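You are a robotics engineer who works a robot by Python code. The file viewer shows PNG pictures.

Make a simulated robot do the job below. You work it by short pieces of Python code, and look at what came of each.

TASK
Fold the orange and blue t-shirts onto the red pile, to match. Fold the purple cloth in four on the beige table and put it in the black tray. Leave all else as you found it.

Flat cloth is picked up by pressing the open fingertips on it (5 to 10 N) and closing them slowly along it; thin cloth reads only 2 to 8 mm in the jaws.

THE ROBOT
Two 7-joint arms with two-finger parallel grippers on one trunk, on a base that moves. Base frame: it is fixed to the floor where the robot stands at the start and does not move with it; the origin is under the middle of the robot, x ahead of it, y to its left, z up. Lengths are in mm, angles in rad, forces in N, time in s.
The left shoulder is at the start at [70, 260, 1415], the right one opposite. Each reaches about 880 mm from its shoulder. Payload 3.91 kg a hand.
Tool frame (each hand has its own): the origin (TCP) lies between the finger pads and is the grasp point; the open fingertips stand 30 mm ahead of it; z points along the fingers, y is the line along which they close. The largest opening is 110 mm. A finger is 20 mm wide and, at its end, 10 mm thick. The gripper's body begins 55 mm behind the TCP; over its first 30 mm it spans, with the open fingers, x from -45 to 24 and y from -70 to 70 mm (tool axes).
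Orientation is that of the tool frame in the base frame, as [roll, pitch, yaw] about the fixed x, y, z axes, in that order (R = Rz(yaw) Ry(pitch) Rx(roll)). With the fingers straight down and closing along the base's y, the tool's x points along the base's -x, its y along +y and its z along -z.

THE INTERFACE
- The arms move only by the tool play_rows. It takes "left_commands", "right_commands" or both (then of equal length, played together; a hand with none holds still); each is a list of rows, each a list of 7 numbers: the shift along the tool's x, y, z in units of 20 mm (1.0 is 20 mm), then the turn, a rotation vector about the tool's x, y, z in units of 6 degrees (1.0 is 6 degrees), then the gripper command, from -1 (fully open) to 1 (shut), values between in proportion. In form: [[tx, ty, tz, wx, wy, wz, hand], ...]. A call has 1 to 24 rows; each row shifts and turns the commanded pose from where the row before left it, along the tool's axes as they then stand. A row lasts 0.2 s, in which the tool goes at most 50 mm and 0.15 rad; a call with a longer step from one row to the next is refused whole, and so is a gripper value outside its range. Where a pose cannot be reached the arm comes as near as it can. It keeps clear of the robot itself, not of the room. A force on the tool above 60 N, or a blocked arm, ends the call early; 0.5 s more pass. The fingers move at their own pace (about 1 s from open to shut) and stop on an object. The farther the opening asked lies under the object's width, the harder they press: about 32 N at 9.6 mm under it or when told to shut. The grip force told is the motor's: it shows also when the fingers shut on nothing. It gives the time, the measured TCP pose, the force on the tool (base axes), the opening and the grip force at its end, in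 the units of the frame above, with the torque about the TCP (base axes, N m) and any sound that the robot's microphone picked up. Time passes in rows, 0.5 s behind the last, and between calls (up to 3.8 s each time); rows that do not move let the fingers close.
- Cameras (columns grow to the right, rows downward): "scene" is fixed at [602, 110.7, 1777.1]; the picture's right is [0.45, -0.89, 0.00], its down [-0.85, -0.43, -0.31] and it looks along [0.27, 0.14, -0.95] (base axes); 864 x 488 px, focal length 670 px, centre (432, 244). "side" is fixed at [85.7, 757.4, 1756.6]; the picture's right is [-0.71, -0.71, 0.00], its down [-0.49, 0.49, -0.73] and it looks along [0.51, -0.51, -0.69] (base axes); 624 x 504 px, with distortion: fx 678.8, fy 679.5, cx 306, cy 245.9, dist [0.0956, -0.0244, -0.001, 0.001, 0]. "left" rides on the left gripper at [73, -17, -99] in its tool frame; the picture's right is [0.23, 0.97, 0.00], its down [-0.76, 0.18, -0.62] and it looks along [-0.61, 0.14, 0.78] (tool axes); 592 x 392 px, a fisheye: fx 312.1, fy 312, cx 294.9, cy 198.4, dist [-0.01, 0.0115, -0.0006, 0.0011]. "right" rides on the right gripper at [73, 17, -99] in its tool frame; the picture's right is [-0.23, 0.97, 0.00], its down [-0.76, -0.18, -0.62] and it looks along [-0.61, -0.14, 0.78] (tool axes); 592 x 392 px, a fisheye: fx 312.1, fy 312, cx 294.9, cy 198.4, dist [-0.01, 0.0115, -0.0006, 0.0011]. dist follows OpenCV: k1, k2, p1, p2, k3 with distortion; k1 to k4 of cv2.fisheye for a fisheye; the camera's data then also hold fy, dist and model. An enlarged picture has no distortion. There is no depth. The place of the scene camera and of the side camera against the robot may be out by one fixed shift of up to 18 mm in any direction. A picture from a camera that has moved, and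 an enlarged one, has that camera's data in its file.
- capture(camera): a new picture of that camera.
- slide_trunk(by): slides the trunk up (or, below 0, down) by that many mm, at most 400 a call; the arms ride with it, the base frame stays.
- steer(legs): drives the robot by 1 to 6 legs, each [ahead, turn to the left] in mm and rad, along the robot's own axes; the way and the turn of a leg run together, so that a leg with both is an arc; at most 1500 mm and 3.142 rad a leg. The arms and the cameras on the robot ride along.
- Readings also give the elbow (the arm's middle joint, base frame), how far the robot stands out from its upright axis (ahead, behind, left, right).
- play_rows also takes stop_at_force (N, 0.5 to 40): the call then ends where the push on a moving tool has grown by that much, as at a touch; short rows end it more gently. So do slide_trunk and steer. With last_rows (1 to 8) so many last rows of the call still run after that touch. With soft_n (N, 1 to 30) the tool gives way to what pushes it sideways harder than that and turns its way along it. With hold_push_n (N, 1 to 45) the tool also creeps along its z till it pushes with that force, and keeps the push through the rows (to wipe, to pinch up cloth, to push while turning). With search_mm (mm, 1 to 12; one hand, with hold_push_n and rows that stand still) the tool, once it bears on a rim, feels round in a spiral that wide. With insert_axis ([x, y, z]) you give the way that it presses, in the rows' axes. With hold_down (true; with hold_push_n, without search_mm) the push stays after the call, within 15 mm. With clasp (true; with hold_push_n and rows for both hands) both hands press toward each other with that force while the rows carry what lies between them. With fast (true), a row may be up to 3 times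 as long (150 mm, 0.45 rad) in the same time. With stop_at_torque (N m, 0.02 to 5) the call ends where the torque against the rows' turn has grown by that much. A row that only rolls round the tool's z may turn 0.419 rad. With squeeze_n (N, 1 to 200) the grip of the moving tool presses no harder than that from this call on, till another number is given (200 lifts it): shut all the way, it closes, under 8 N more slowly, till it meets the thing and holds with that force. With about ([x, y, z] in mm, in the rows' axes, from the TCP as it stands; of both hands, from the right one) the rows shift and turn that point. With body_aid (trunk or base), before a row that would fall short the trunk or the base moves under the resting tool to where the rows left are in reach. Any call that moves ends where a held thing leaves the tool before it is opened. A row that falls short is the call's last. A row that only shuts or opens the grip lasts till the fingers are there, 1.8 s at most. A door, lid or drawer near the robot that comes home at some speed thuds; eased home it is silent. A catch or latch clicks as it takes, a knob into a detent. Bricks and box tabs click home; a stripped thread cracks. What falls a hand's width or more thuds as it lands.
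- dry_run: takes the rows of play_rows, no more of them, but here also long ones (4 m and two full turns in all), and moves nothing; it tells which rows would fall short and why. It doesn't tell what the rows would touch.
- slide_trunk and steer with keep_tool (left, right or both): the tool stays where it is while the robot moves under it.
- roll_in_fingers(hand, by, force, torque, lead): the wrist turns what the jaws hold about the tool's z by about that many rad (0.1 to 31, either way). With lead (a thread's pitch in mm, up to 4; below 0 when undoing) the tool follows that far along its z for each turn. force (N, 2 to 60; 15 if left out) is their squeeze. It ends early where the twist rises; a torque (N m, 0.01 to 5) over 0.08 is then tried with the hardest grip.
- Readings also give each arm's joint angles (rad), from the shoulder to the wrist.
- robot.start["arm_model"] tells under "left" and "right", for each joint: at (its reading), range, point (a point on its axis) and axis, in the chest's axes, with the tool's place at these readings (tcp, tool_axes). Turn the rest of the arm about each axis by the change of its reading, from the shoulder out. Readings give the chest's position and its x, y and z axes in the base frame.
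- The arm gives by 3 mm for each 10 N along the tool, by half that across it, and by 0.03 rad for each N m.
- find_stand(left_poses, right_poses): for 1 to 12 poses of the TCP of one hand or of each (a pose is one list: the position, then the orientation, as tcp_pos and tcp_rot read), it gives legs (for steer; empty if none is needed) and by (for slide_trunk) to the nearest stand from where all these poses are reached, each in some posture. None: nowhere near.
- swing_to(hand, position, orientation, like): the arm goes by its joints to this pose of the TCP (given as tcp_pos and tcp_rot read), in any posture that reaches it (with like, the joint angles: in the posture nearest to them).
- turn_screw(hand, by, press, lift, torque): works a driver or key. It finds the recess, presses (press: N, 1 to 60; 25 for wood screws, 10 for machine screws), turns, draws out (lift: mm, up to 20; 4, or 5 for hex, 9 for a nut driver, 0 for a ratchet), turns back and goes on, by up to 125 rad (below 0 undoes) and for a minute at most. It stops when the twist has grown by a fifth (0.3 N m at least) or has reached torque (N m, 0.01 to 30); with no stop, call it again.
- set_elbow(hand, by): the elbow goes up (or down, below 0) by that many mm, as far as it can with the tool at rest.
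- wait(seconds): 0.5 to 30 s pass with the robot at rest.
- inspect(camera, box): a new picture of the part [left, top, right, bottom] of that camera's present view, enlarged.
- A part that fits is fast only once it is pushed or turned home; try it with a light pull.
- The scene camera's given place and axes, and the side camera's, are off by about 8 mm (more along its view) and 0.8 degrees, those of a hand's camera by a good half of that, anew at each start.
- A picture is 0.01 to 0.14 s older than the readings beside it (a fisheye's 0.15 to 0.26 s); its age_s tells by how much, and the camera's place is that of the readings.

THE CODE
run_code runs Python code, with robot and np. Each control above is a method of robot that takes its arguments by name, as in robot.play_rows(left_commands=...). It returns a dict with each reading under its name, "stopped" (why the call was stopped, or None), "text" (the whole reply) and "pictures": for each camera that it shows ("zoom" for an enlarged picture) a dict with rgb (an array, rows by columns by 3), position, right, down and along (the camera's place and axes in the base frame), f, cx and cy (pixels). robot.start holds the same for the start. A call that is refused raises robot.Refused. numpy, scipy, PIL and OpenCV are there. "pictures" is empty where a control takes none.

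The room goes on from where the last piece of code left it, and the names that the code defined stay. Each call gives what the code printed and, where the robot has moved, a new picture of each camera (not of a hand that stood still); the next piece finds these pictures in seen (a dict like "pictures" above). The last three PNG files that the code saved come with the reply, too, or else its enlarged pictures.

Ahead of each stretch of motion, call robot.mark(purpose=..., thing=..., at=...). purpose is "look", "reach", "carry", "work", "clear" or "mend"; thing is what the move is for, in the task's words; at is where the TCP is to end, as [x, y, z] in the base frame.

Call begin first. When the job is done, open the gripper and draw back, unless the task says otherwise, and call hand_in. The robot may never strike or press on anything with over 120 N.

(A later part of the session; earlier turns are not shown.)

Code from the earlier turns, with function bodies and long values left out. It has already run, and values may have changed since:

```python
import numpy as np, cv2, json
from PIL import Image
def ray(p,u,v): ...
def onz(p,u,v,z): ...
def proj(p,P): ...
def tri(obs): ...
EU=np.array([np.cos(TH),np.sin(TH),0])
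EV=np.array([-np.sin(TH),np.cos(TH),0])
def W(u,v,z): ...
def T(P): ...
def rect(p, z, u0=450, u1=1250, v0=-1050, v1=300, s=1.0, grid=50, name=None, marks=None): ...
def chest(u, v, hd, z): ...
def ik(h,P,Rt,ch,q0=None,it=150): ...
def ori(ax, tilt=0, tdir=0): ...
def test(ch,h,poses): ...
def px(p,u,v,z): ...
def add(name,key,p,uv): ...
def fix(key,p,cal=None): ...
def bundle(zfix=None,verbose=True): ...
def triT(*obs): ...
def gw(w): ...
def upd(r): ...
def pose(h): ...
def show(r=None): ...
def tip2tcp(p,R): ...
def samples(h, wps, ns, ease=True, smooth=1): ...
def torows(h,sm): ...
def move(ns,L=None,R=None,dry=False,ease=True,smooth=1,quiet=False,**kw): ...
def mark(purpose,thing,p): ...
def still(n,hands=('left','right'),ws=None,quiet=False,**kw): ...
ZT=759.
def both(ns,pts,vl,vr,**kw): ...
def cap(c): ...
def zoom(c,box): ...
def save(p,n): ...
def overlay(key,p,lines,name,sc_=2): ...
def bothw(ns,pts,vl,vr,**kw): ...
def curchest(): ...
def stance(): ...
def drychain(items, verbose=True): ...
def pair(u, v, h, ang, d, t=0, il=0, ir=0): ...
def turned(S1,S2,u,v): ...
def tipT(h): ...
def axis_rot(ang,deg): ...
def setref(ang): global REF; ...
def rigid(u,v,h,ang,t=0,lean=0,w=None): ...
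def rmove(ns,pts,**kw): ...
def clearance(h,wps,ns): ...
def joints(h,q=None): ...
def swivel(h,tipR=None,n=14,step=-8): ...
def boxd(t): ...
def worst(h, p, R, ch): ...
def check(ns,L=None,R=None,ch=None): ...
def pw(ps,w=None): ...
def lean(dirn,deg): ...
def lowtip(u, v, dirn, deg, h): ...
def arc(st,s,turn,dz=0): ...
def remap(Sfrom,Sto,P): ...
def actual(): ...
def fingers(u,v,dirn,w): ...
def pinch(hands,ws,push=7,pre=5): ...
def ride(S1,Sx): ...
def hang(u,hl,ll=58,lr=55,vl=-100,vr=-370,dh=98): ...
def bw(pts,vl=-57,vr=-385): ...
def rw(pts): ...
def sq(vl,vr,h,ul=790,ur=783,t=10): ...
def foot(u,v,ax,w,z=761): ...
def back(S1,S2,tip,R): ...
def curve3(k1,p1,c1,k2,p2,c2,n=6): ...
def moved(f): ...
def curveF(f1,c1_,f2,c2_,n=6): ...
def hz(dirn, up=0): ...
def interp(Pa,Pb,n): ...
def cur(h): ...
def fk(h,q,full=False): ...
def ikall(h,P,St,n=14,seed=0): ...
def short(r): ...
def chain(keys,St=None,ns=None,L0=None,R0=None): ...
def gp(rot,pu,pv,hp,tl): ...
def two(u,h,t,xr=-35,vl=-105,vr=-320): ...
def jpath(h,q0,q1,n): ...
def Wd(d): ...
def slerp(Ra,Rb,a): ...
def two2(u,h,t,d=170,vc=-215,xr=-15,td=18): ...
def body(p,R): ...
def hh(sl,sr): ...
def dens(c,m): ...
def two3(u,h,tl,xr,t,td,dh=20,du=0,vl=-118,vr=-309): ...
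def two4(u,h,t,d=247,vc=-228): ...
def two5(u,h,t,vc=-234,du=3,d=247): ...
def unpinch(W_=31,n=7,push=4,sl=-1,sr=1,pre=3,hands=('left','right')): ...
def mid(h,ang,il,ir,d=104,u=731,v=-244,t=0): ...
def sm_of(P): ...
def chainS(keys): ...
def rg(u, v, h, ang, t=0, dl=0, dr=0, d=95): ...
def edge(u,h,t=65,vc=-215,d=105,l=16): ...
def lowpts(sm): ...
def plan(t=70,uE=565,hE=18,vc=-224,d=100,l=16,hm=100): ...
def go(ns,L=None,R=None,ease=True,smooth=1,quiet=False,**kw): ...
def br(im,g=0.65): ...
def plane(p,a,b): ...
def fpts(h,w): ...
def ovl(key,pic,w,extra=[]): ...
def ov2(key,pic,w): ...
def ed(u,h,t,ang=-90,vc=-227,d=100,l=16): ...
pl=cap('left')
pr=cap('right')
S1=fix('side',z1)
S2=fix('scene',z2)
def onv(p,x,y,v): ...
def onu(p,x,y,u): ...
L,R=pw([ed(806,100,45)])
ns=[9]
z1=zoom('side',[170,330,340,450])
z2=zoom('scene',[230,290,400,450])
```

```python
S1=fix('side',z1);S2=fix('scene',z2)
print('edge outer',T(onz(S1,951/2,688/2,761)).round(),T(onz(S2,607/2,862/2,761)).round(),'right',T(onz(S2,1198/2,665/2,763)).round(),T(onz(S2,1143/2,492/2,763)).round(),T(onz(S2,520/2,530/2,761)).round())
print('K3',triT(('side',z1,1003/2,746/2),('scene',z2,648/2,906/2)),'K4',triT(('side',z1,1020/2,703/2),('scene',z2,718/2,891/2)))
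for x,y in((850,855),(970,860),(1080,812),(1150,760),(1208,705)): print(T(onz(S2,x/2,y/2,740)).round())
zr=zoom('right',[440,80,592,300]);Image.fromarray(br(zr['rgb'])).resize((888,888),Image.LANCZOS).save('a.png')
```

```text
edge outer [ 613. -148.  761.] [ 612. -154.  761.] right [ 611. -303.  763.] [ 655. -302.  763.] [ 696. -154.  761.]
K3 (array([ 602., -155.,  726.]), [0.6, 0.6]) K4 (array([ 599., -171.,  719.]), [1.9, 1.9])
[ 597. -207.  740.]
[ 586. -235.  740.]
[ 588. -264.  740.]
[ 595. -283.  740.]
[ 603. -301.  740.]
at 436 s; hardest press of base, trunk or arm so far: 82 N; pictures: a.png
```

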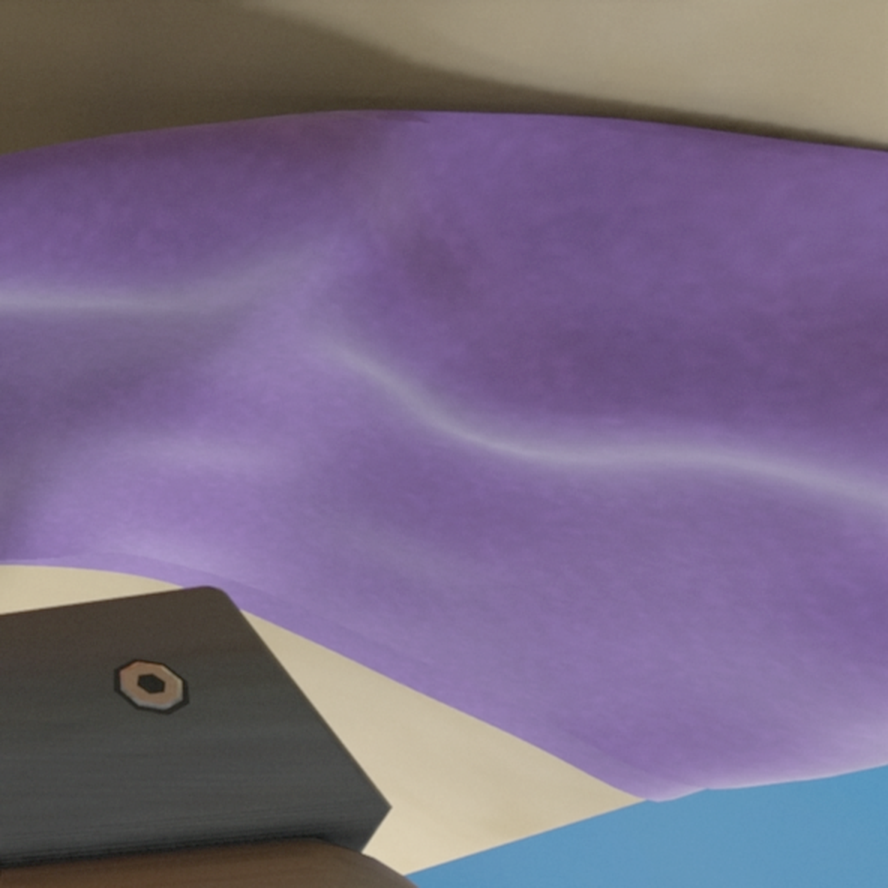

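```python
L,R=pw([ed(825,99,45),ed(825,99,45),ed(768,114,45),ed(715,118,47),ed(668,88,50)]);ns=[4,1,5,4,5]
check(ns,L,R)
mark('work','purple cloth',(612,-177,ZT+22))
r=go(ns,L,R,smooth=0)
z1=zoom('side',[190,320,340,440]);Image.fromarray(br(z1['rgb'])).resize((1248,1006),Image.LANCZOS).save('b.png')
z2=zoom('scene',[230,290,400,450]);Image.fromarray(z2['rgb']).resize((1728,976),Image.LANCZOS).save('c.png')
```

```text
left worst-case elbow 301 (row 10 ) j5 158 (row 4 ) hand 169 (row 4 ) body over table 83
right worst-case elbow 121 (row 19 ) j5 158 (row 4 ) hand 169 (row 4 ) body over table 83
t 440.3 stopped None
  left tcp [ 645.6 -167.7  866.1] tip [ 667.6 -176.1  847.6] z [ 0.73 -0.28 -0.62] x [ 0.21  0.96 -0.18] F [-0.3 -0.1 -0.2] w 2.1 gf 32.1 q [0.13, 0.12, -0.9, 1.45, 0.36, -0.62, -1.07] elb [ 289.   93. 1050.]
  right tcp [ 645.9 -285.9  866.1] tip [ 668.  -277.5  847.6] z [ 0.73  0.28 -0.62] x [ 0.22 -0.96 -0.18] F [-1.   0.3  0.6] w 2.1 gf 20.7 q [0.29, 0.41, -1.19, 1.54, 0.35, -0.65, -0.7] elb [ 332. -573. 1082.]
   ["left joints allow a turn about the tool's z of: [3.665, -1.222]", "right joints allow a turn about the tool's z of: [3.142, -3.316]", 'hardest press of base, trunk or arm so far: 82 N', 'stops so far: 2']
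at 440 s; hardest press of base, trunk or arm so far: 82 N; pictures: scene, right, left, side, b.png, c.png
```

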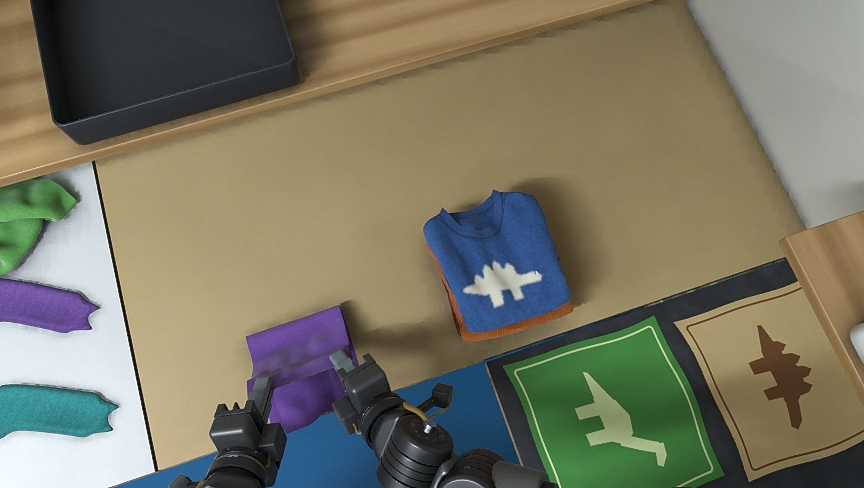

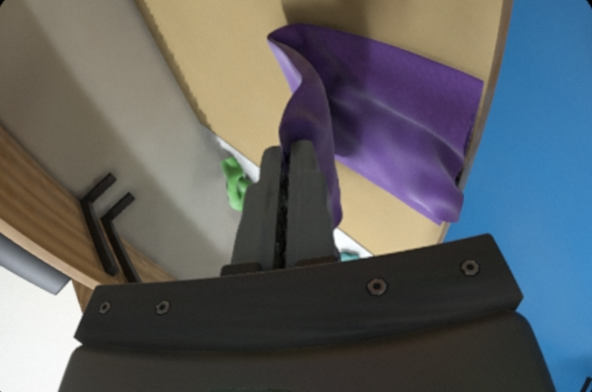

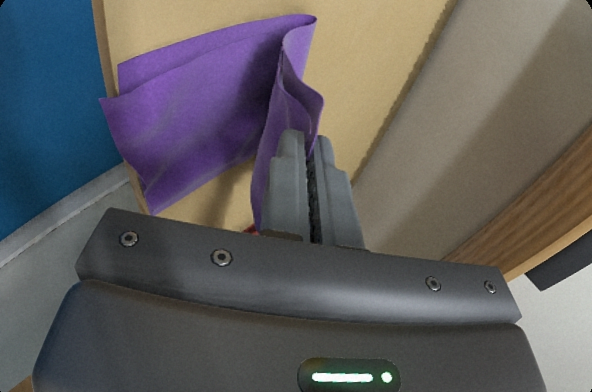

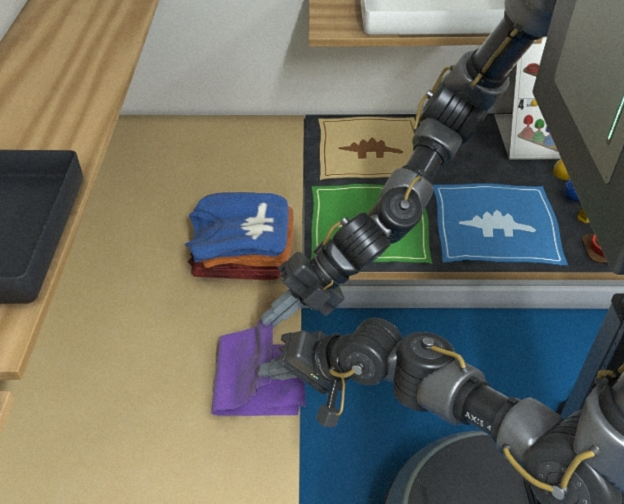

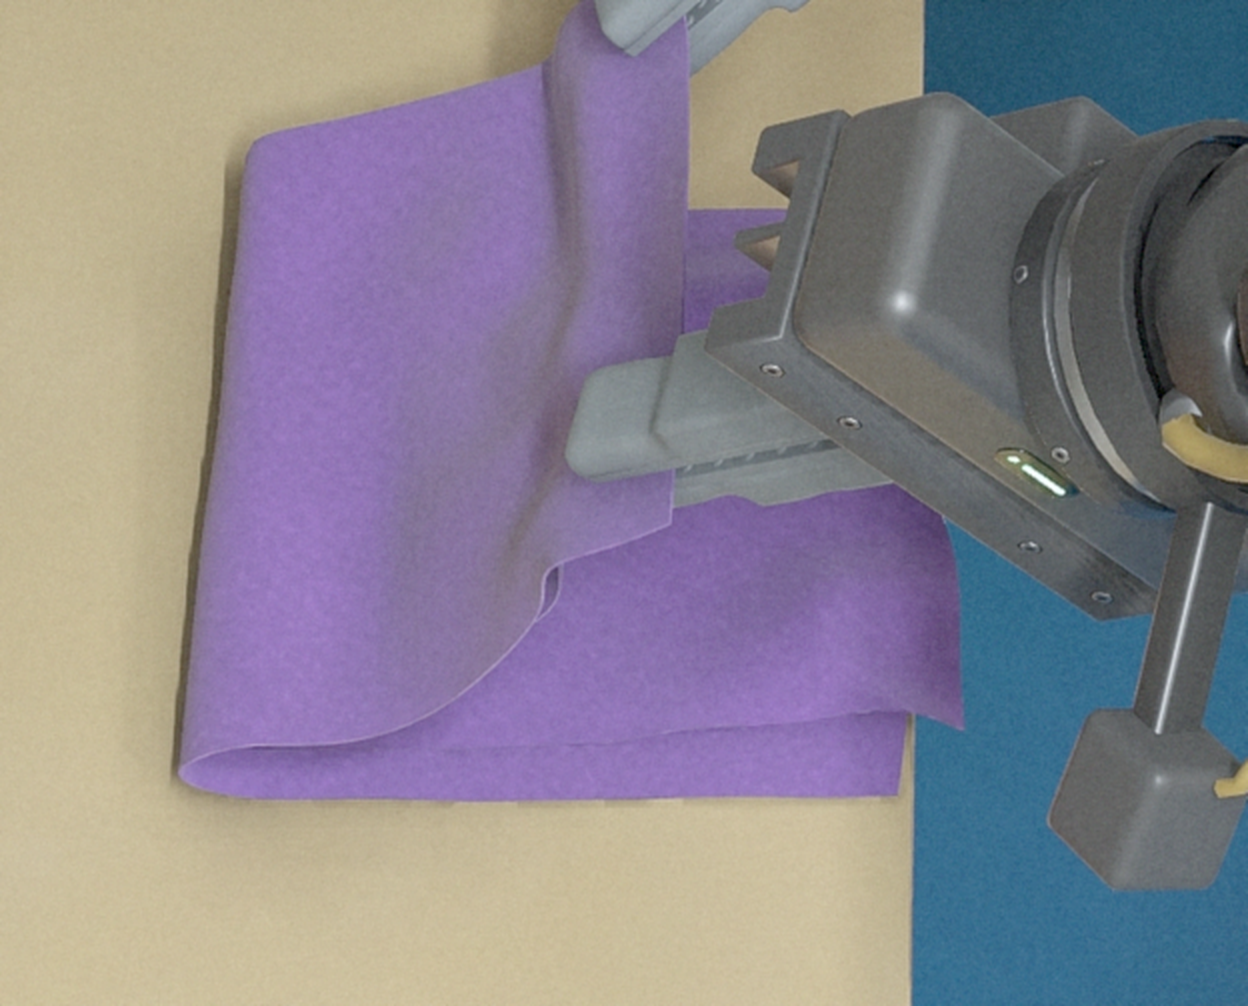

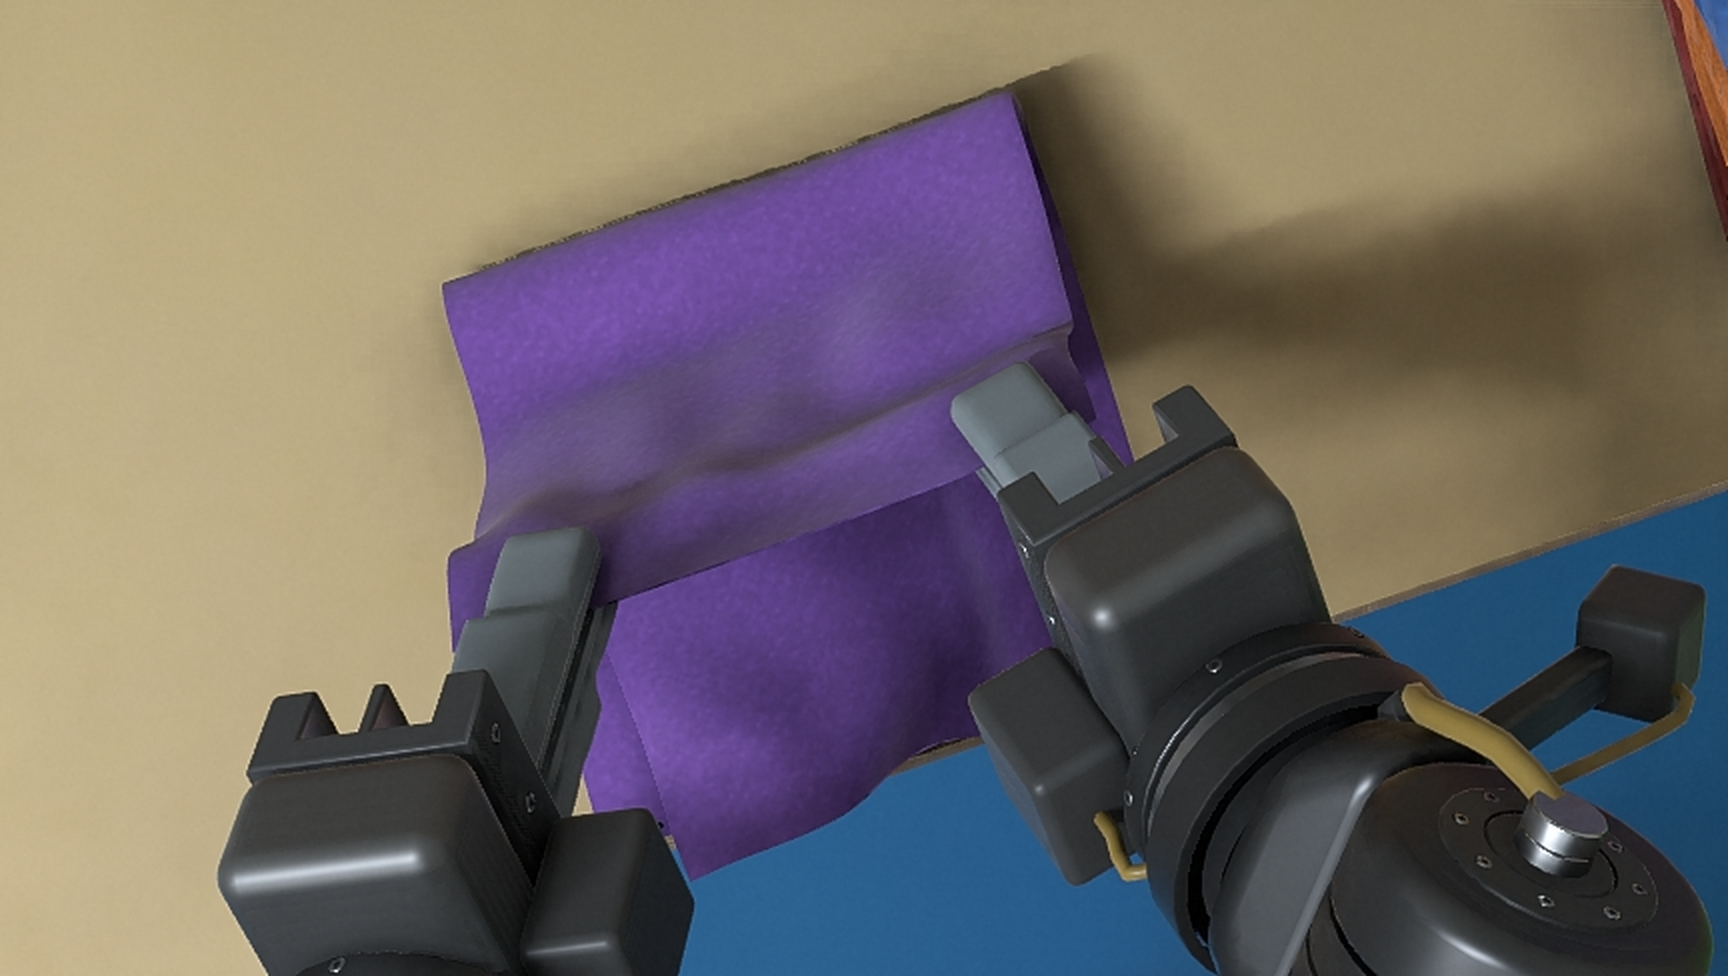

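```python
S1=fix('side',z1);S2=fix('scene',z2);pl=cap('left');pr=cap('right');PL=fix('left',pl);PR=fix('right',pr)
print('outer K',T(onz(S1,897/2,795/2,761)).round(),'inner K',triT(('side',z1,964/2,729/2),('scene',z2,692/2,880/2)))
print('fold',T(onz(S2,445/2,286/2,770)).round(),T(onz(S2,1012/2,93/2,770)).round())
zl=zoom('left',[80,40,260,220]);zr=zoom('right',[350,60,520,230])
Image.fromarray(np.hstack([br(zl['rgb']),br(zr['rgb'])])).resize((1776,888),Image.LANCZOS).save('a.png')
rect(fix('right',zr),763,560,720,-320,-130,5,10,'b.png');rect(fix('left',zl),763,560,720,-320,-130,5,10,'c.png');
```

```text
outer K [ 616. -148.  761.] inner K (array([ 603., -171.,  750.]), [0.1, 0.1])
fold [ 758. -153.  770.] [ 760. -300.  770.]
at 440 s; hardest press of base, trunk or arm so far: 82 N; pictures: a.png, b.png, c.png
```

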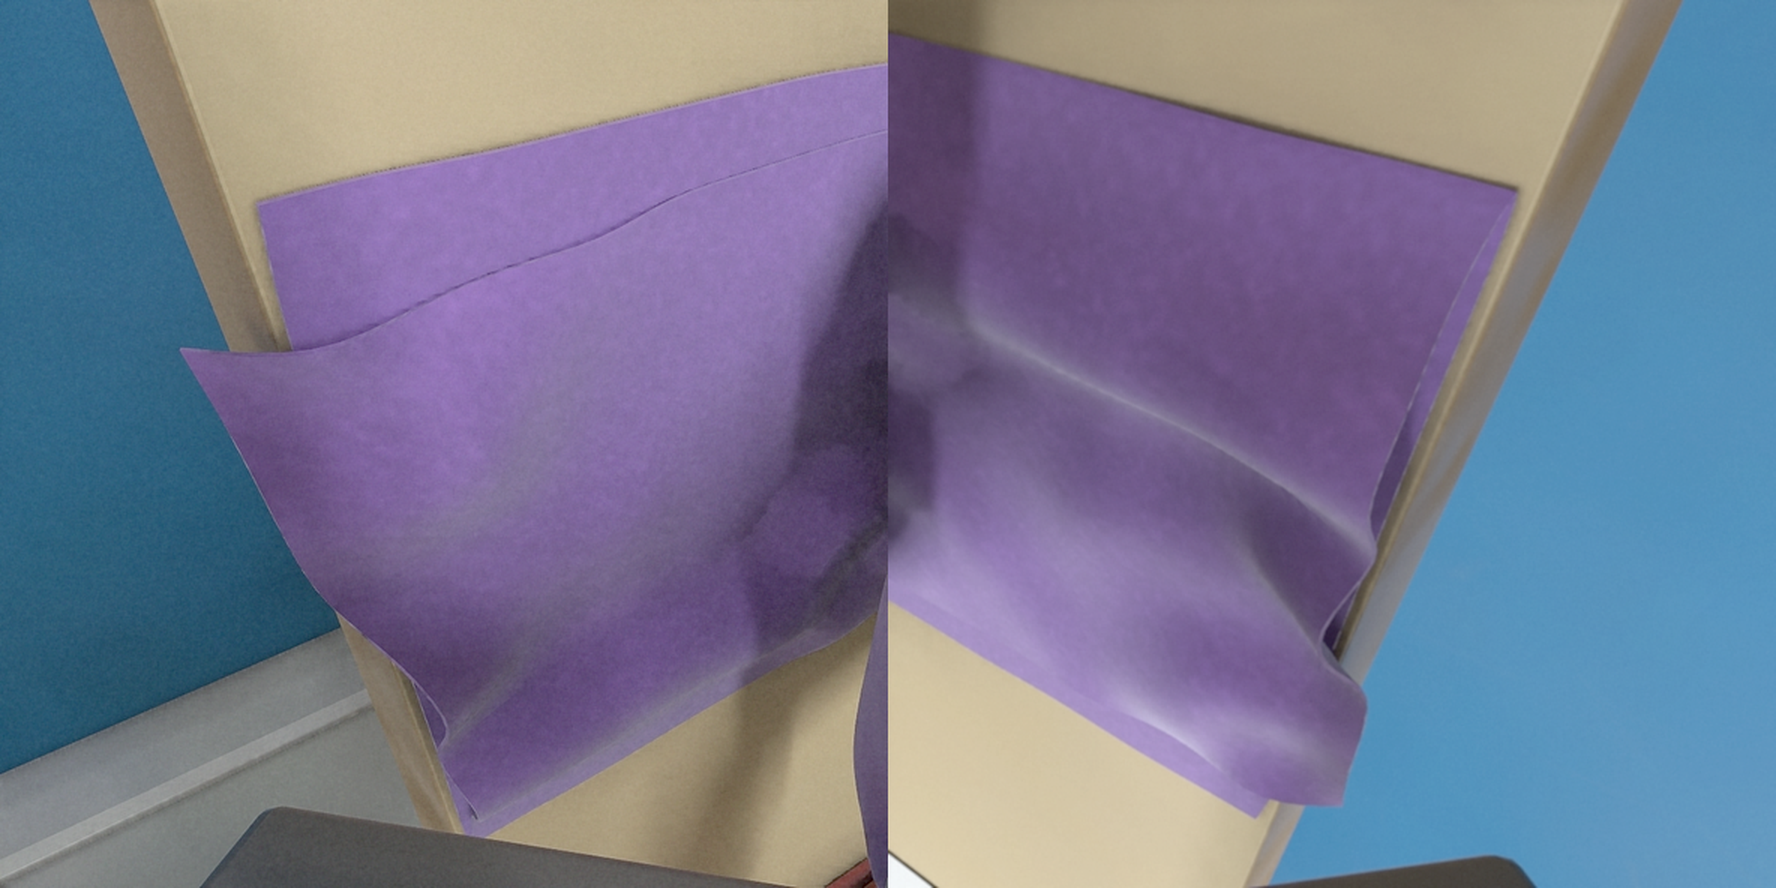

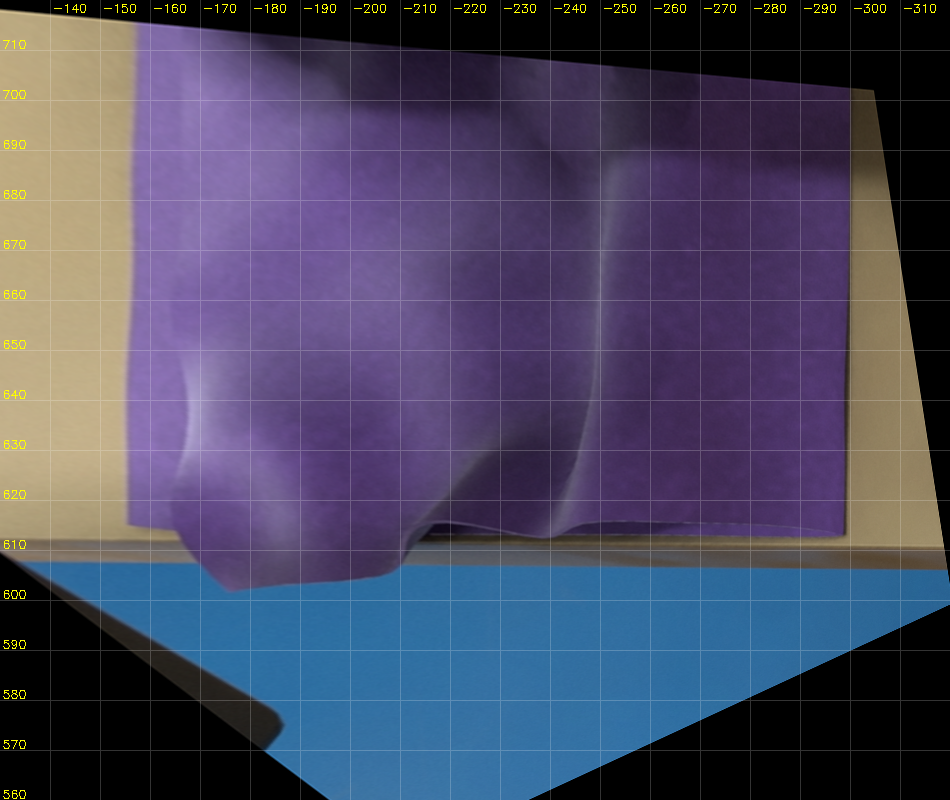

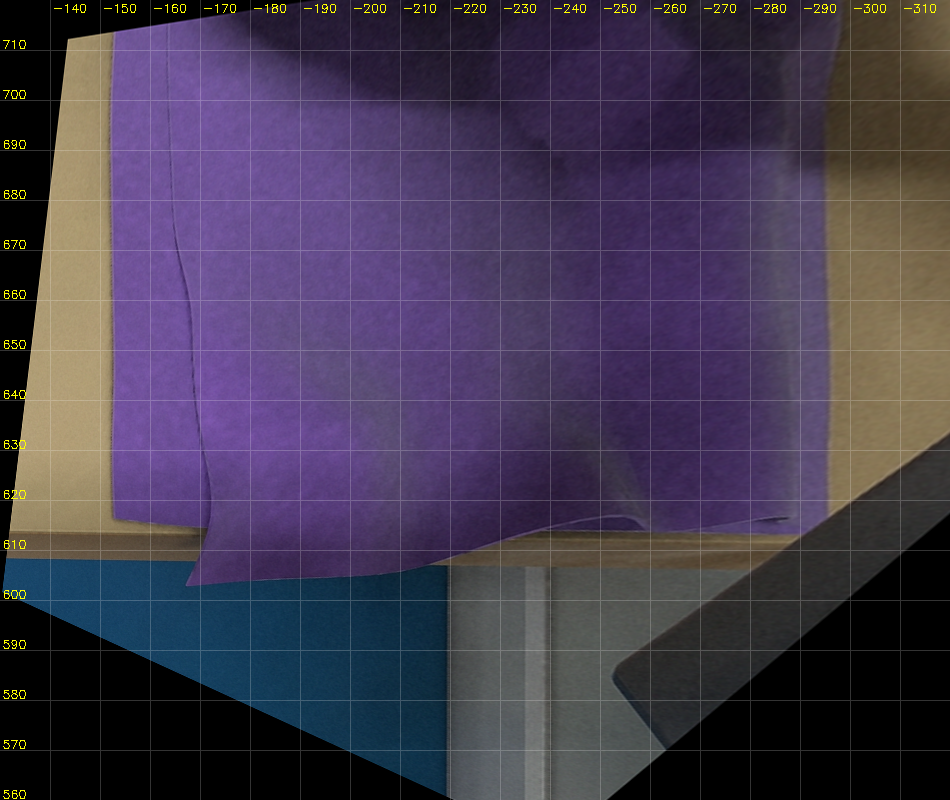

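```python
def ed(u,h,t,ang=-90,vc=-226,d=100,l=16): return pair(u,vc,h,ang,d,t,l,l)
L,R=pw([ed(652,55,50),ed(641,20,50)]);ns=[3,4]
mark('work','purple cloth',(641,-176,ZT+11))
r=go(ns,L,R,quiet=True)
L,R=pw([ed(641,6,50)])
r=go([8],L,R,ease=False,stop_at_force=3)
```

```text
t 444.2 stopped stopped in row 7 (right hand): the force on the tool changed by as much as was asked; the commanded pose now lies on the row's line, as far along as the tool got
  left tcp [ 618.6 -168.2  790.9] tip [ 640.8 -176.2  772.4] z [ 0.74 -0.27 -0.62] x [ 0.21  0.96 -0.17] F [ 0.  -0.1  1.2] w 2.1 gf 31.7 q [0.1, 0.06, -0.93, 1.17, 0.39, -0.37, -1.03] elb [ 279.   70. 1048.]
  right tcp [ 619.  -283.8  790.6] tip [ 641.1 -275.6  772.1] z [ 0.74  0.27 -0.62] x [ 0.21 -0.96 -0.18] F [0.6 0.3 1. ] w 2.1 gf 20.9 q [0.22, 0.31, -1.22, 1.27, 0.42, -0.43, -0.69] elb [ 313. -538. 1066.]
   ["left joints allow a turn about the tool's z of: [3.491, -1.222]", "right joints allow a turn about the tool's z of: [3.142, -3.316]", 'hardest press of base, trunk or arm so far: 82 N', 'stops so far: 2', "stopped in row 7 (right hand): the force on the tool changed by as much as was asked; the commanded pose now lies on the row's line, as far along as the tool got"]
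at 444 s; hardest press of base, trunk or arm so far: 82 N; pictures: scene, right, left, side
```

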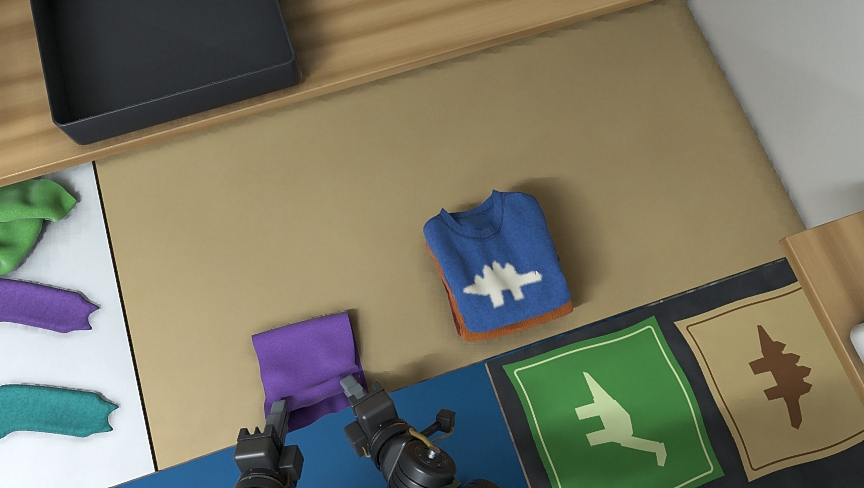

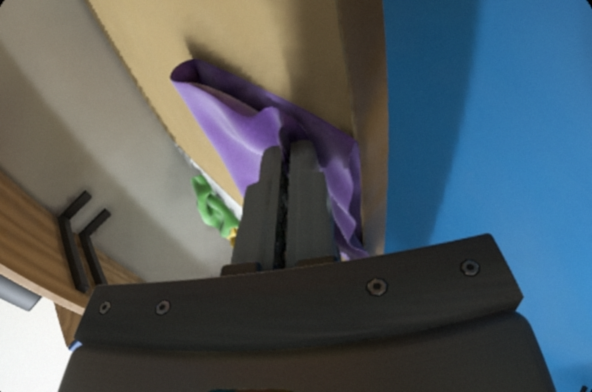

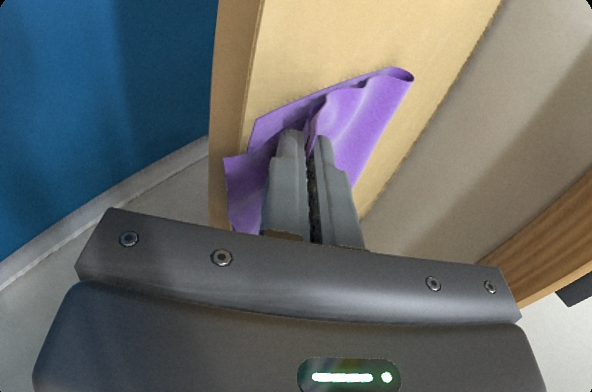

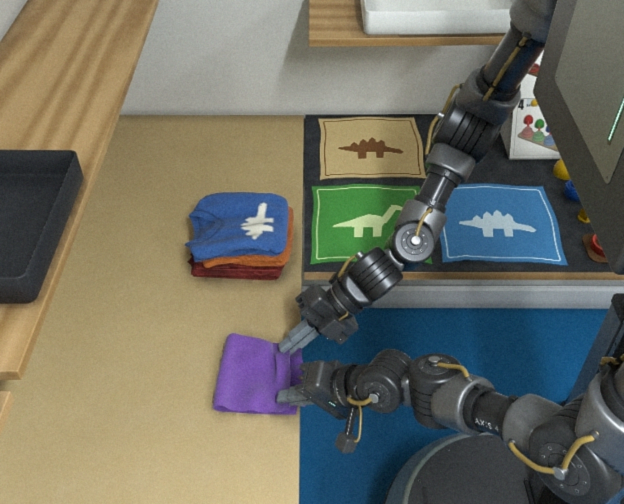

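```python
L,R=pw([ed(641,11.4,50),ed(620,11.4,50)]);ns=[2,7]
mark('work','purple cloth',L[-1][0])
r=go(ns,L,R,ease=False,smooth=0)
z1=zoom('side',[190,320,340,440]);Image.fromarray(br(z1['rgb'])).resize((1248,1006),Image.LANCZOS).save('b.png')
z2=zoom('scene',[230,290,400,450]);Image.fromarray(z2['rgb']).resize((1728,976),Image.LANCZOS).save('c.png')
zl=zoom('left',[210,50,420,240]);zr=zoom('right',[160,50,400,270])
Image.fromarray(np.hstack([br(zl['rgb']),br(zr['rgb'])])).resize((1776,888),Image.LANCZOS).save('a.png')
```

```text
t 446.4 stopped None
  left tcp [ 599.1 -167.7  790.1] tip [ 621.3 -176.2  771.8] z [ 0.74 -0.28 -0.61] x [ 0.22  0.96 -0.18] F [ 0.7 -0.7  3.9] w 2.1 gf 31.7 q [0.06, 0.08, -0.94, 1.21, 0.4, -0.36, -1.03] elb [ 264.   76. 1046.]
  right tcp [ 598.2 -284.   790.3] tip [ 620.4 -275.7  771.9] z [ 0.74  0.28 -0.61] x [ 0.22 -0.96 -0.17] F [0.9 0.2 4.2] w 2.1 gf 20.7 q [0.19, 0.33, -1.24, 1.31, 0.47, -0.43, -0.72] elb [ 299. -544. 1064.]
   ["left joints allow a turn about the tool's z of: [3.491, -1.396]", "right joints allow a turn about the tool's z of: [3.142, -3.316]", 'hardest press of base, trunk or arm so far: 82 N', 'stops so far: 2']
at 447 s; hardest press of base, trunk or arm so far: 82 N; pictures: scene, right, left, side, b.png, c.png, a.png
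```

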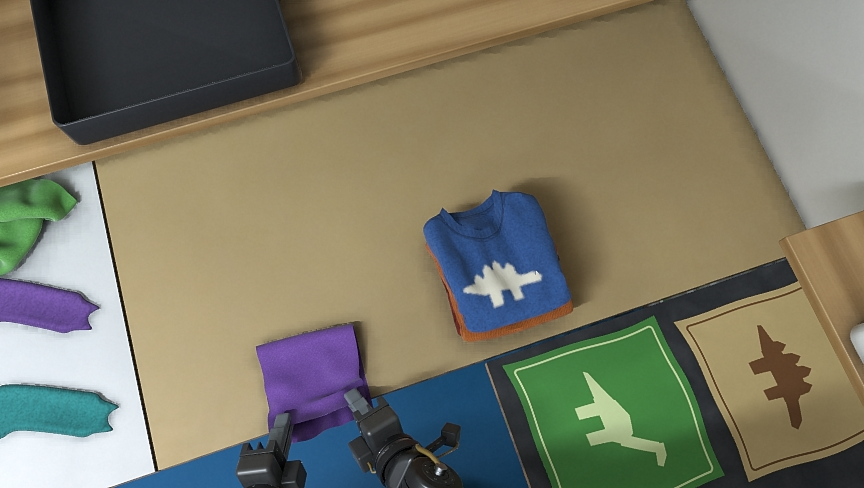

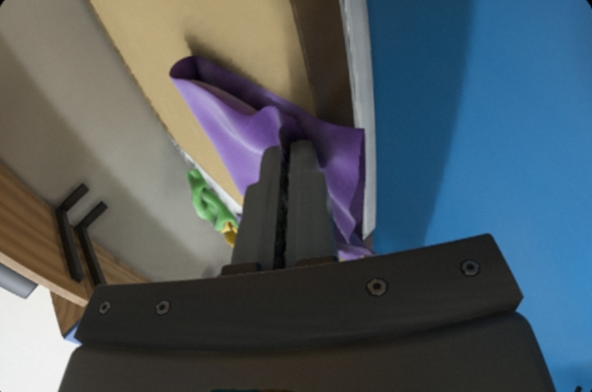

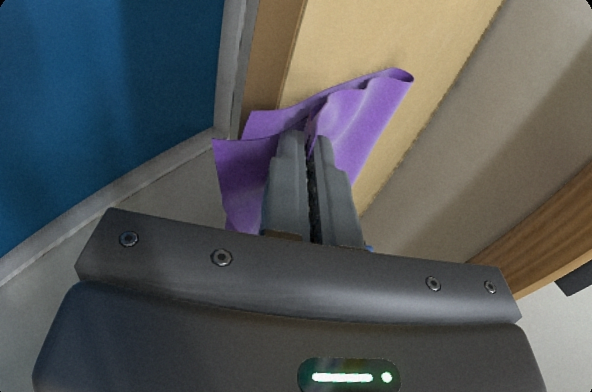

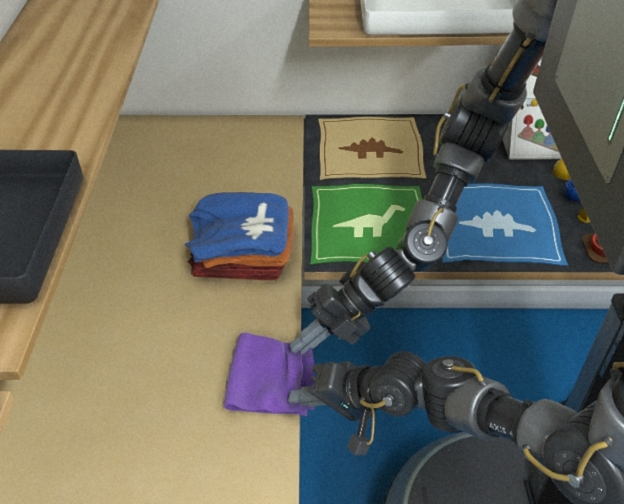

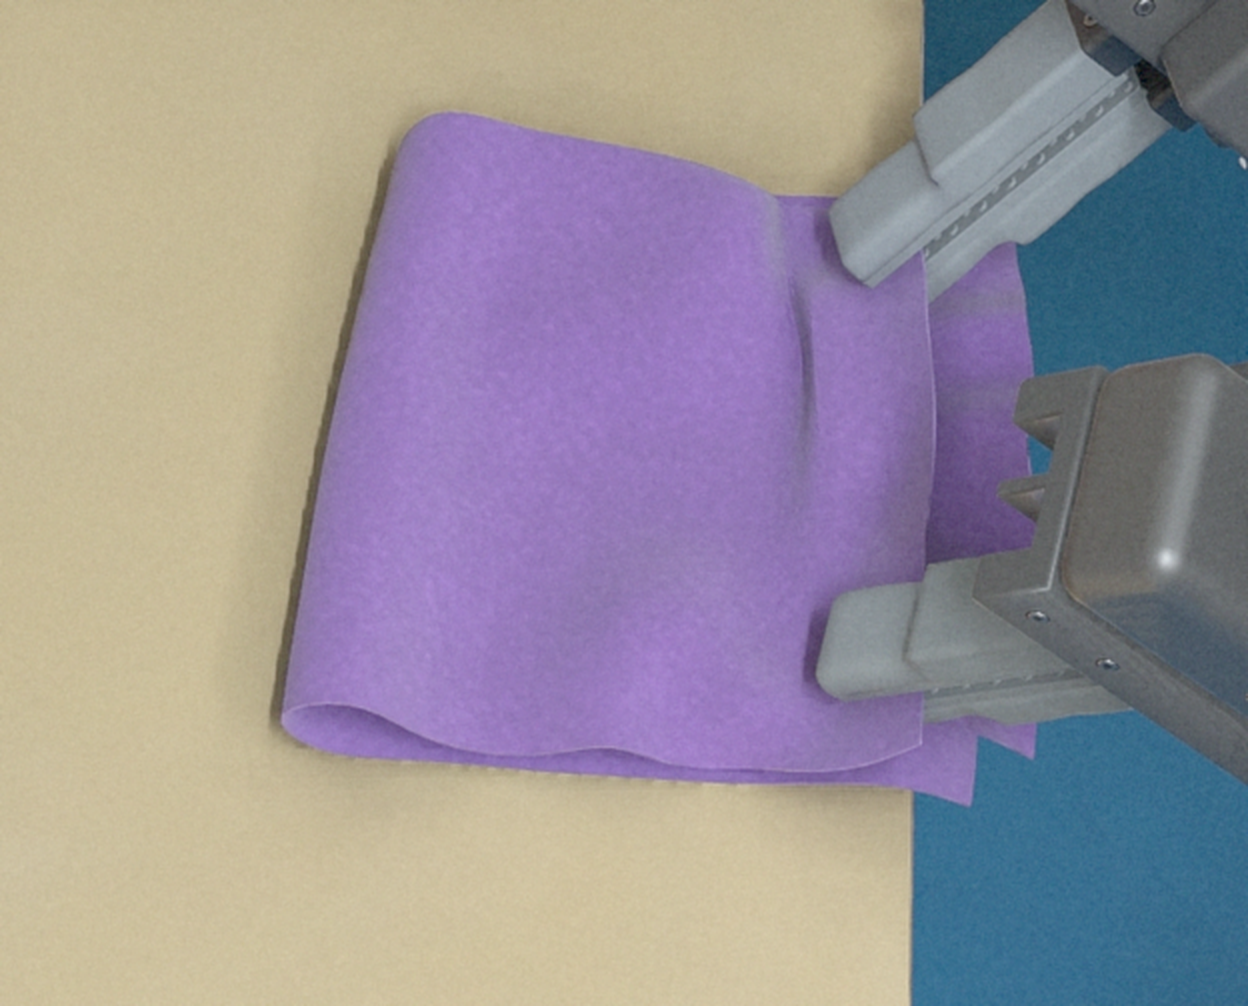

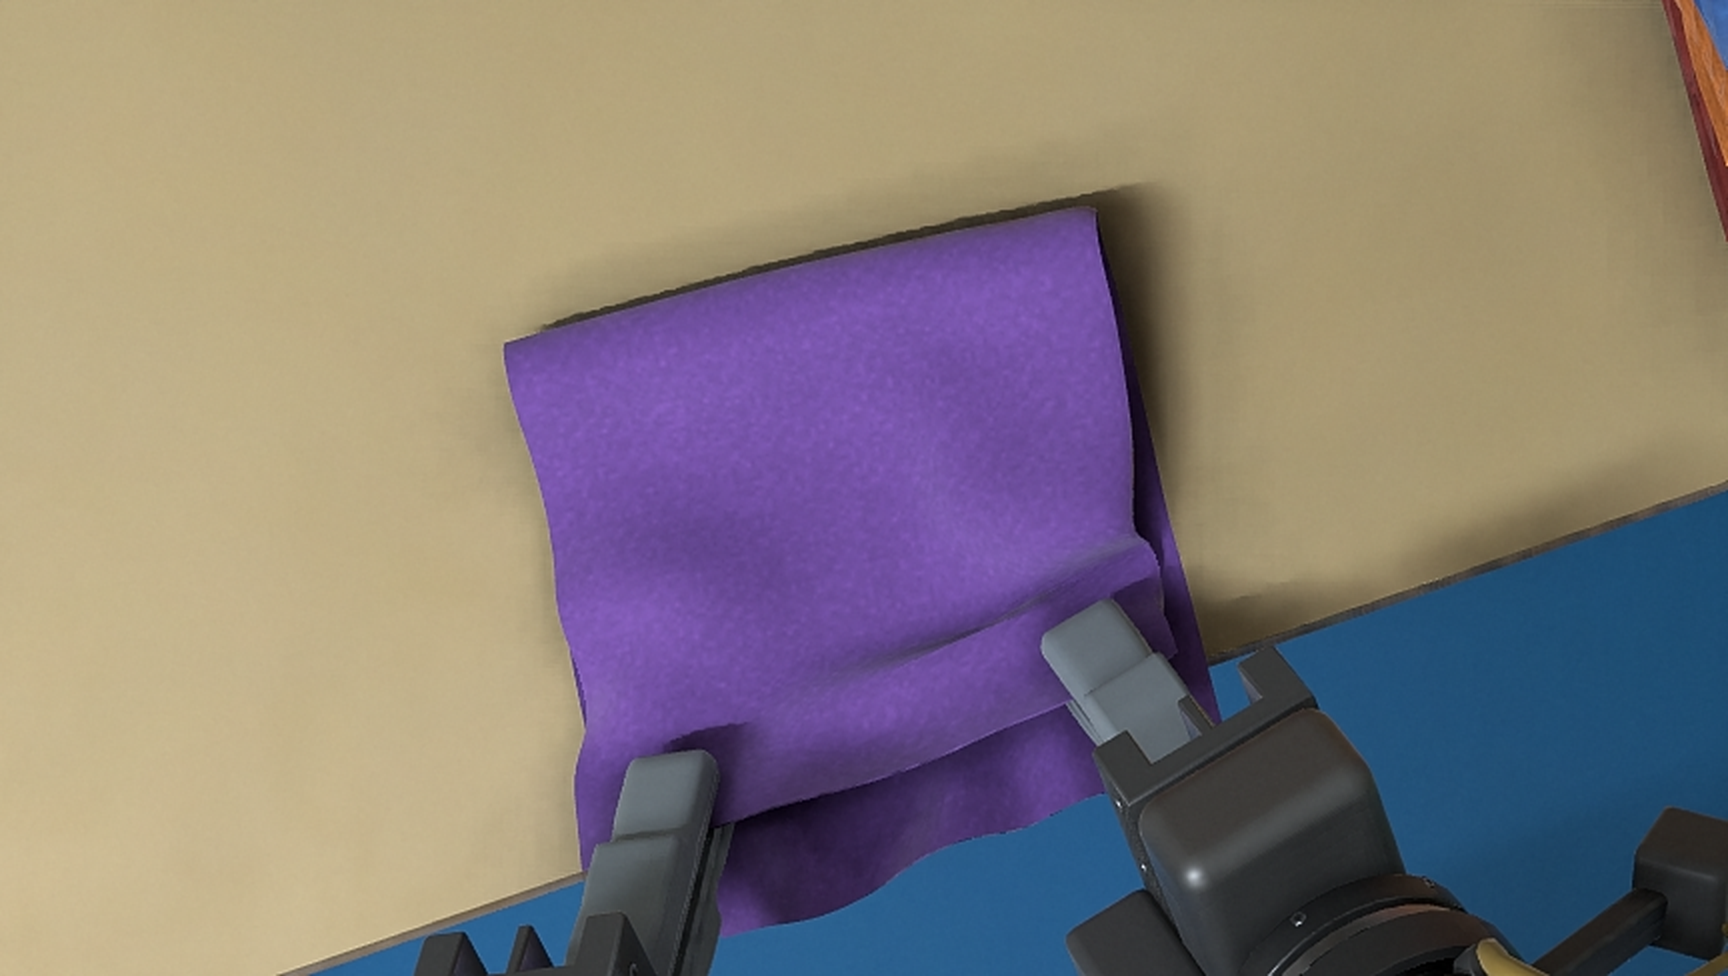

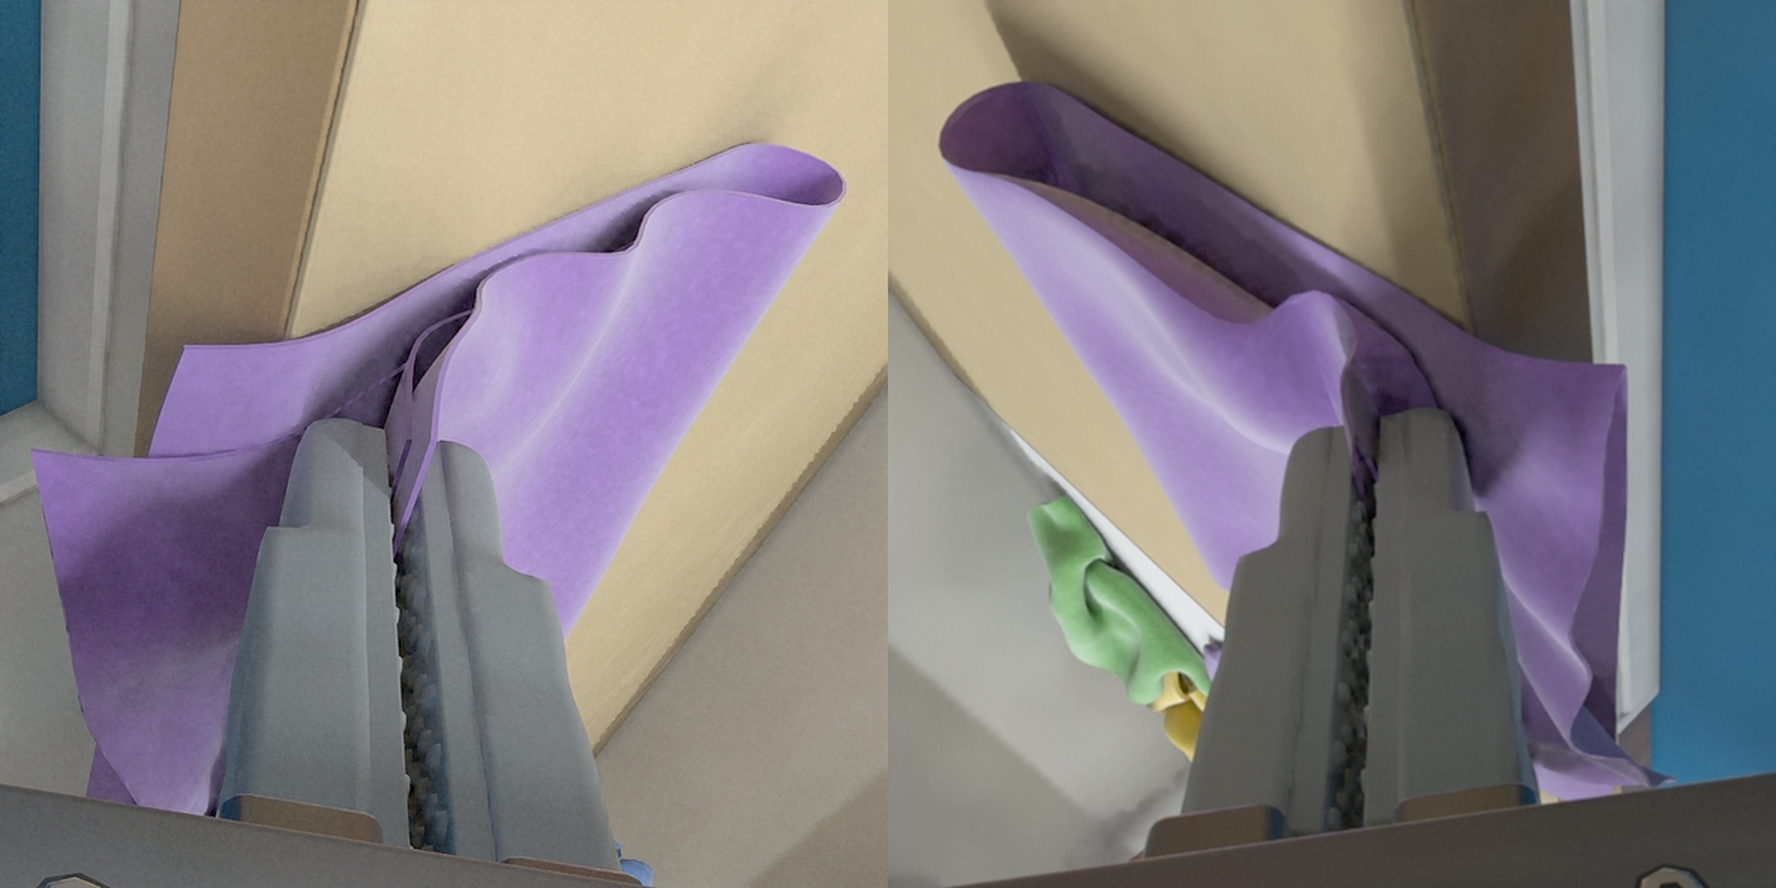

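```python
A=pair(614.5,-226,22,-93,100,52,16,16);B=pair(583,-226,28,-92,100,56,16,16);C=pair(560,-226,10,-90,96,72,17,17)
L,R=pw([A]);mark('work','purple cloth',A[0][0]);go([4],L,R,quiet=True)
L=[(A[0][0],A[0][1],15),(B[0][0],B[0][1],17),(C[0][0],C[0][1],52)];R=[(A[1][0],A[1][1],15),(B[1][0],B[1][1],17),(C[1][0],C[1][1],52)]
mark('clear','purple cloth',C[0][0])
r=go([4,7,7],L,R,ease=False)
z1=zoom('side',[190,320,340,440]);Image.fromarray(br(z1['rgb'])).resize((1248,1006),Image.LANCZOS).save('b.png')
z2=zoom('scene',[230,290,400,450]);Image.fromarray(z2['rgb']).resize((1728,976),Image.LANCZOS).save('c.png')
zl=zoom('left',[210,20,420,240]);zr=zoom('right',[180,20,400,250])
Image.fromarray(np.hstack([br(zl['rgb']),br(zr['rgb'])])).resize((1776,888),Image.LANCZOS).save('a.png')
```

```text
t 452.0 stopped None
  left tcp [ 532.9 -169.7  778.1] tip [ 560.2 -178.4  769.2] z [ 0.91 -0.29 -0.3 ] x [ 0.28  0.96 -0.09] F [ 0.2  0.1 -0.7] w 52.3 gf 0.2 q [-0.06, -0.02, -1.0, 0.9, 0.71, 0.27, -1.08] elb [ 218.   38. 1045.]
  right tcp [ 532.6 -283.   776.7] tip [ 559.9 -274.2  768. ] z [ 0.91  0.29 -0.29] x [ 0.28 -0.96 -0.09] F [-0.2  0.2 -0.2] w 52.5 gf 0.1 q [0.03, 0.18, -1.31, 0.96, 0.9, 0.12, -0.8] elb [ 239. -489. 1046.]
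   ["left joints allow a turn about the tool's z of: [2.967, -1.745]", "right joints allow a turn about the tool's z of: [4.538, -2.793]", 'hardest press of base, trunk or arm so far: 82 N', 'stops so far: 2']
at 452 s; hardest press of base, trunk or arm so far: 82 N; pictures: scene, right, left, side, b.png, c.png, a.png
```

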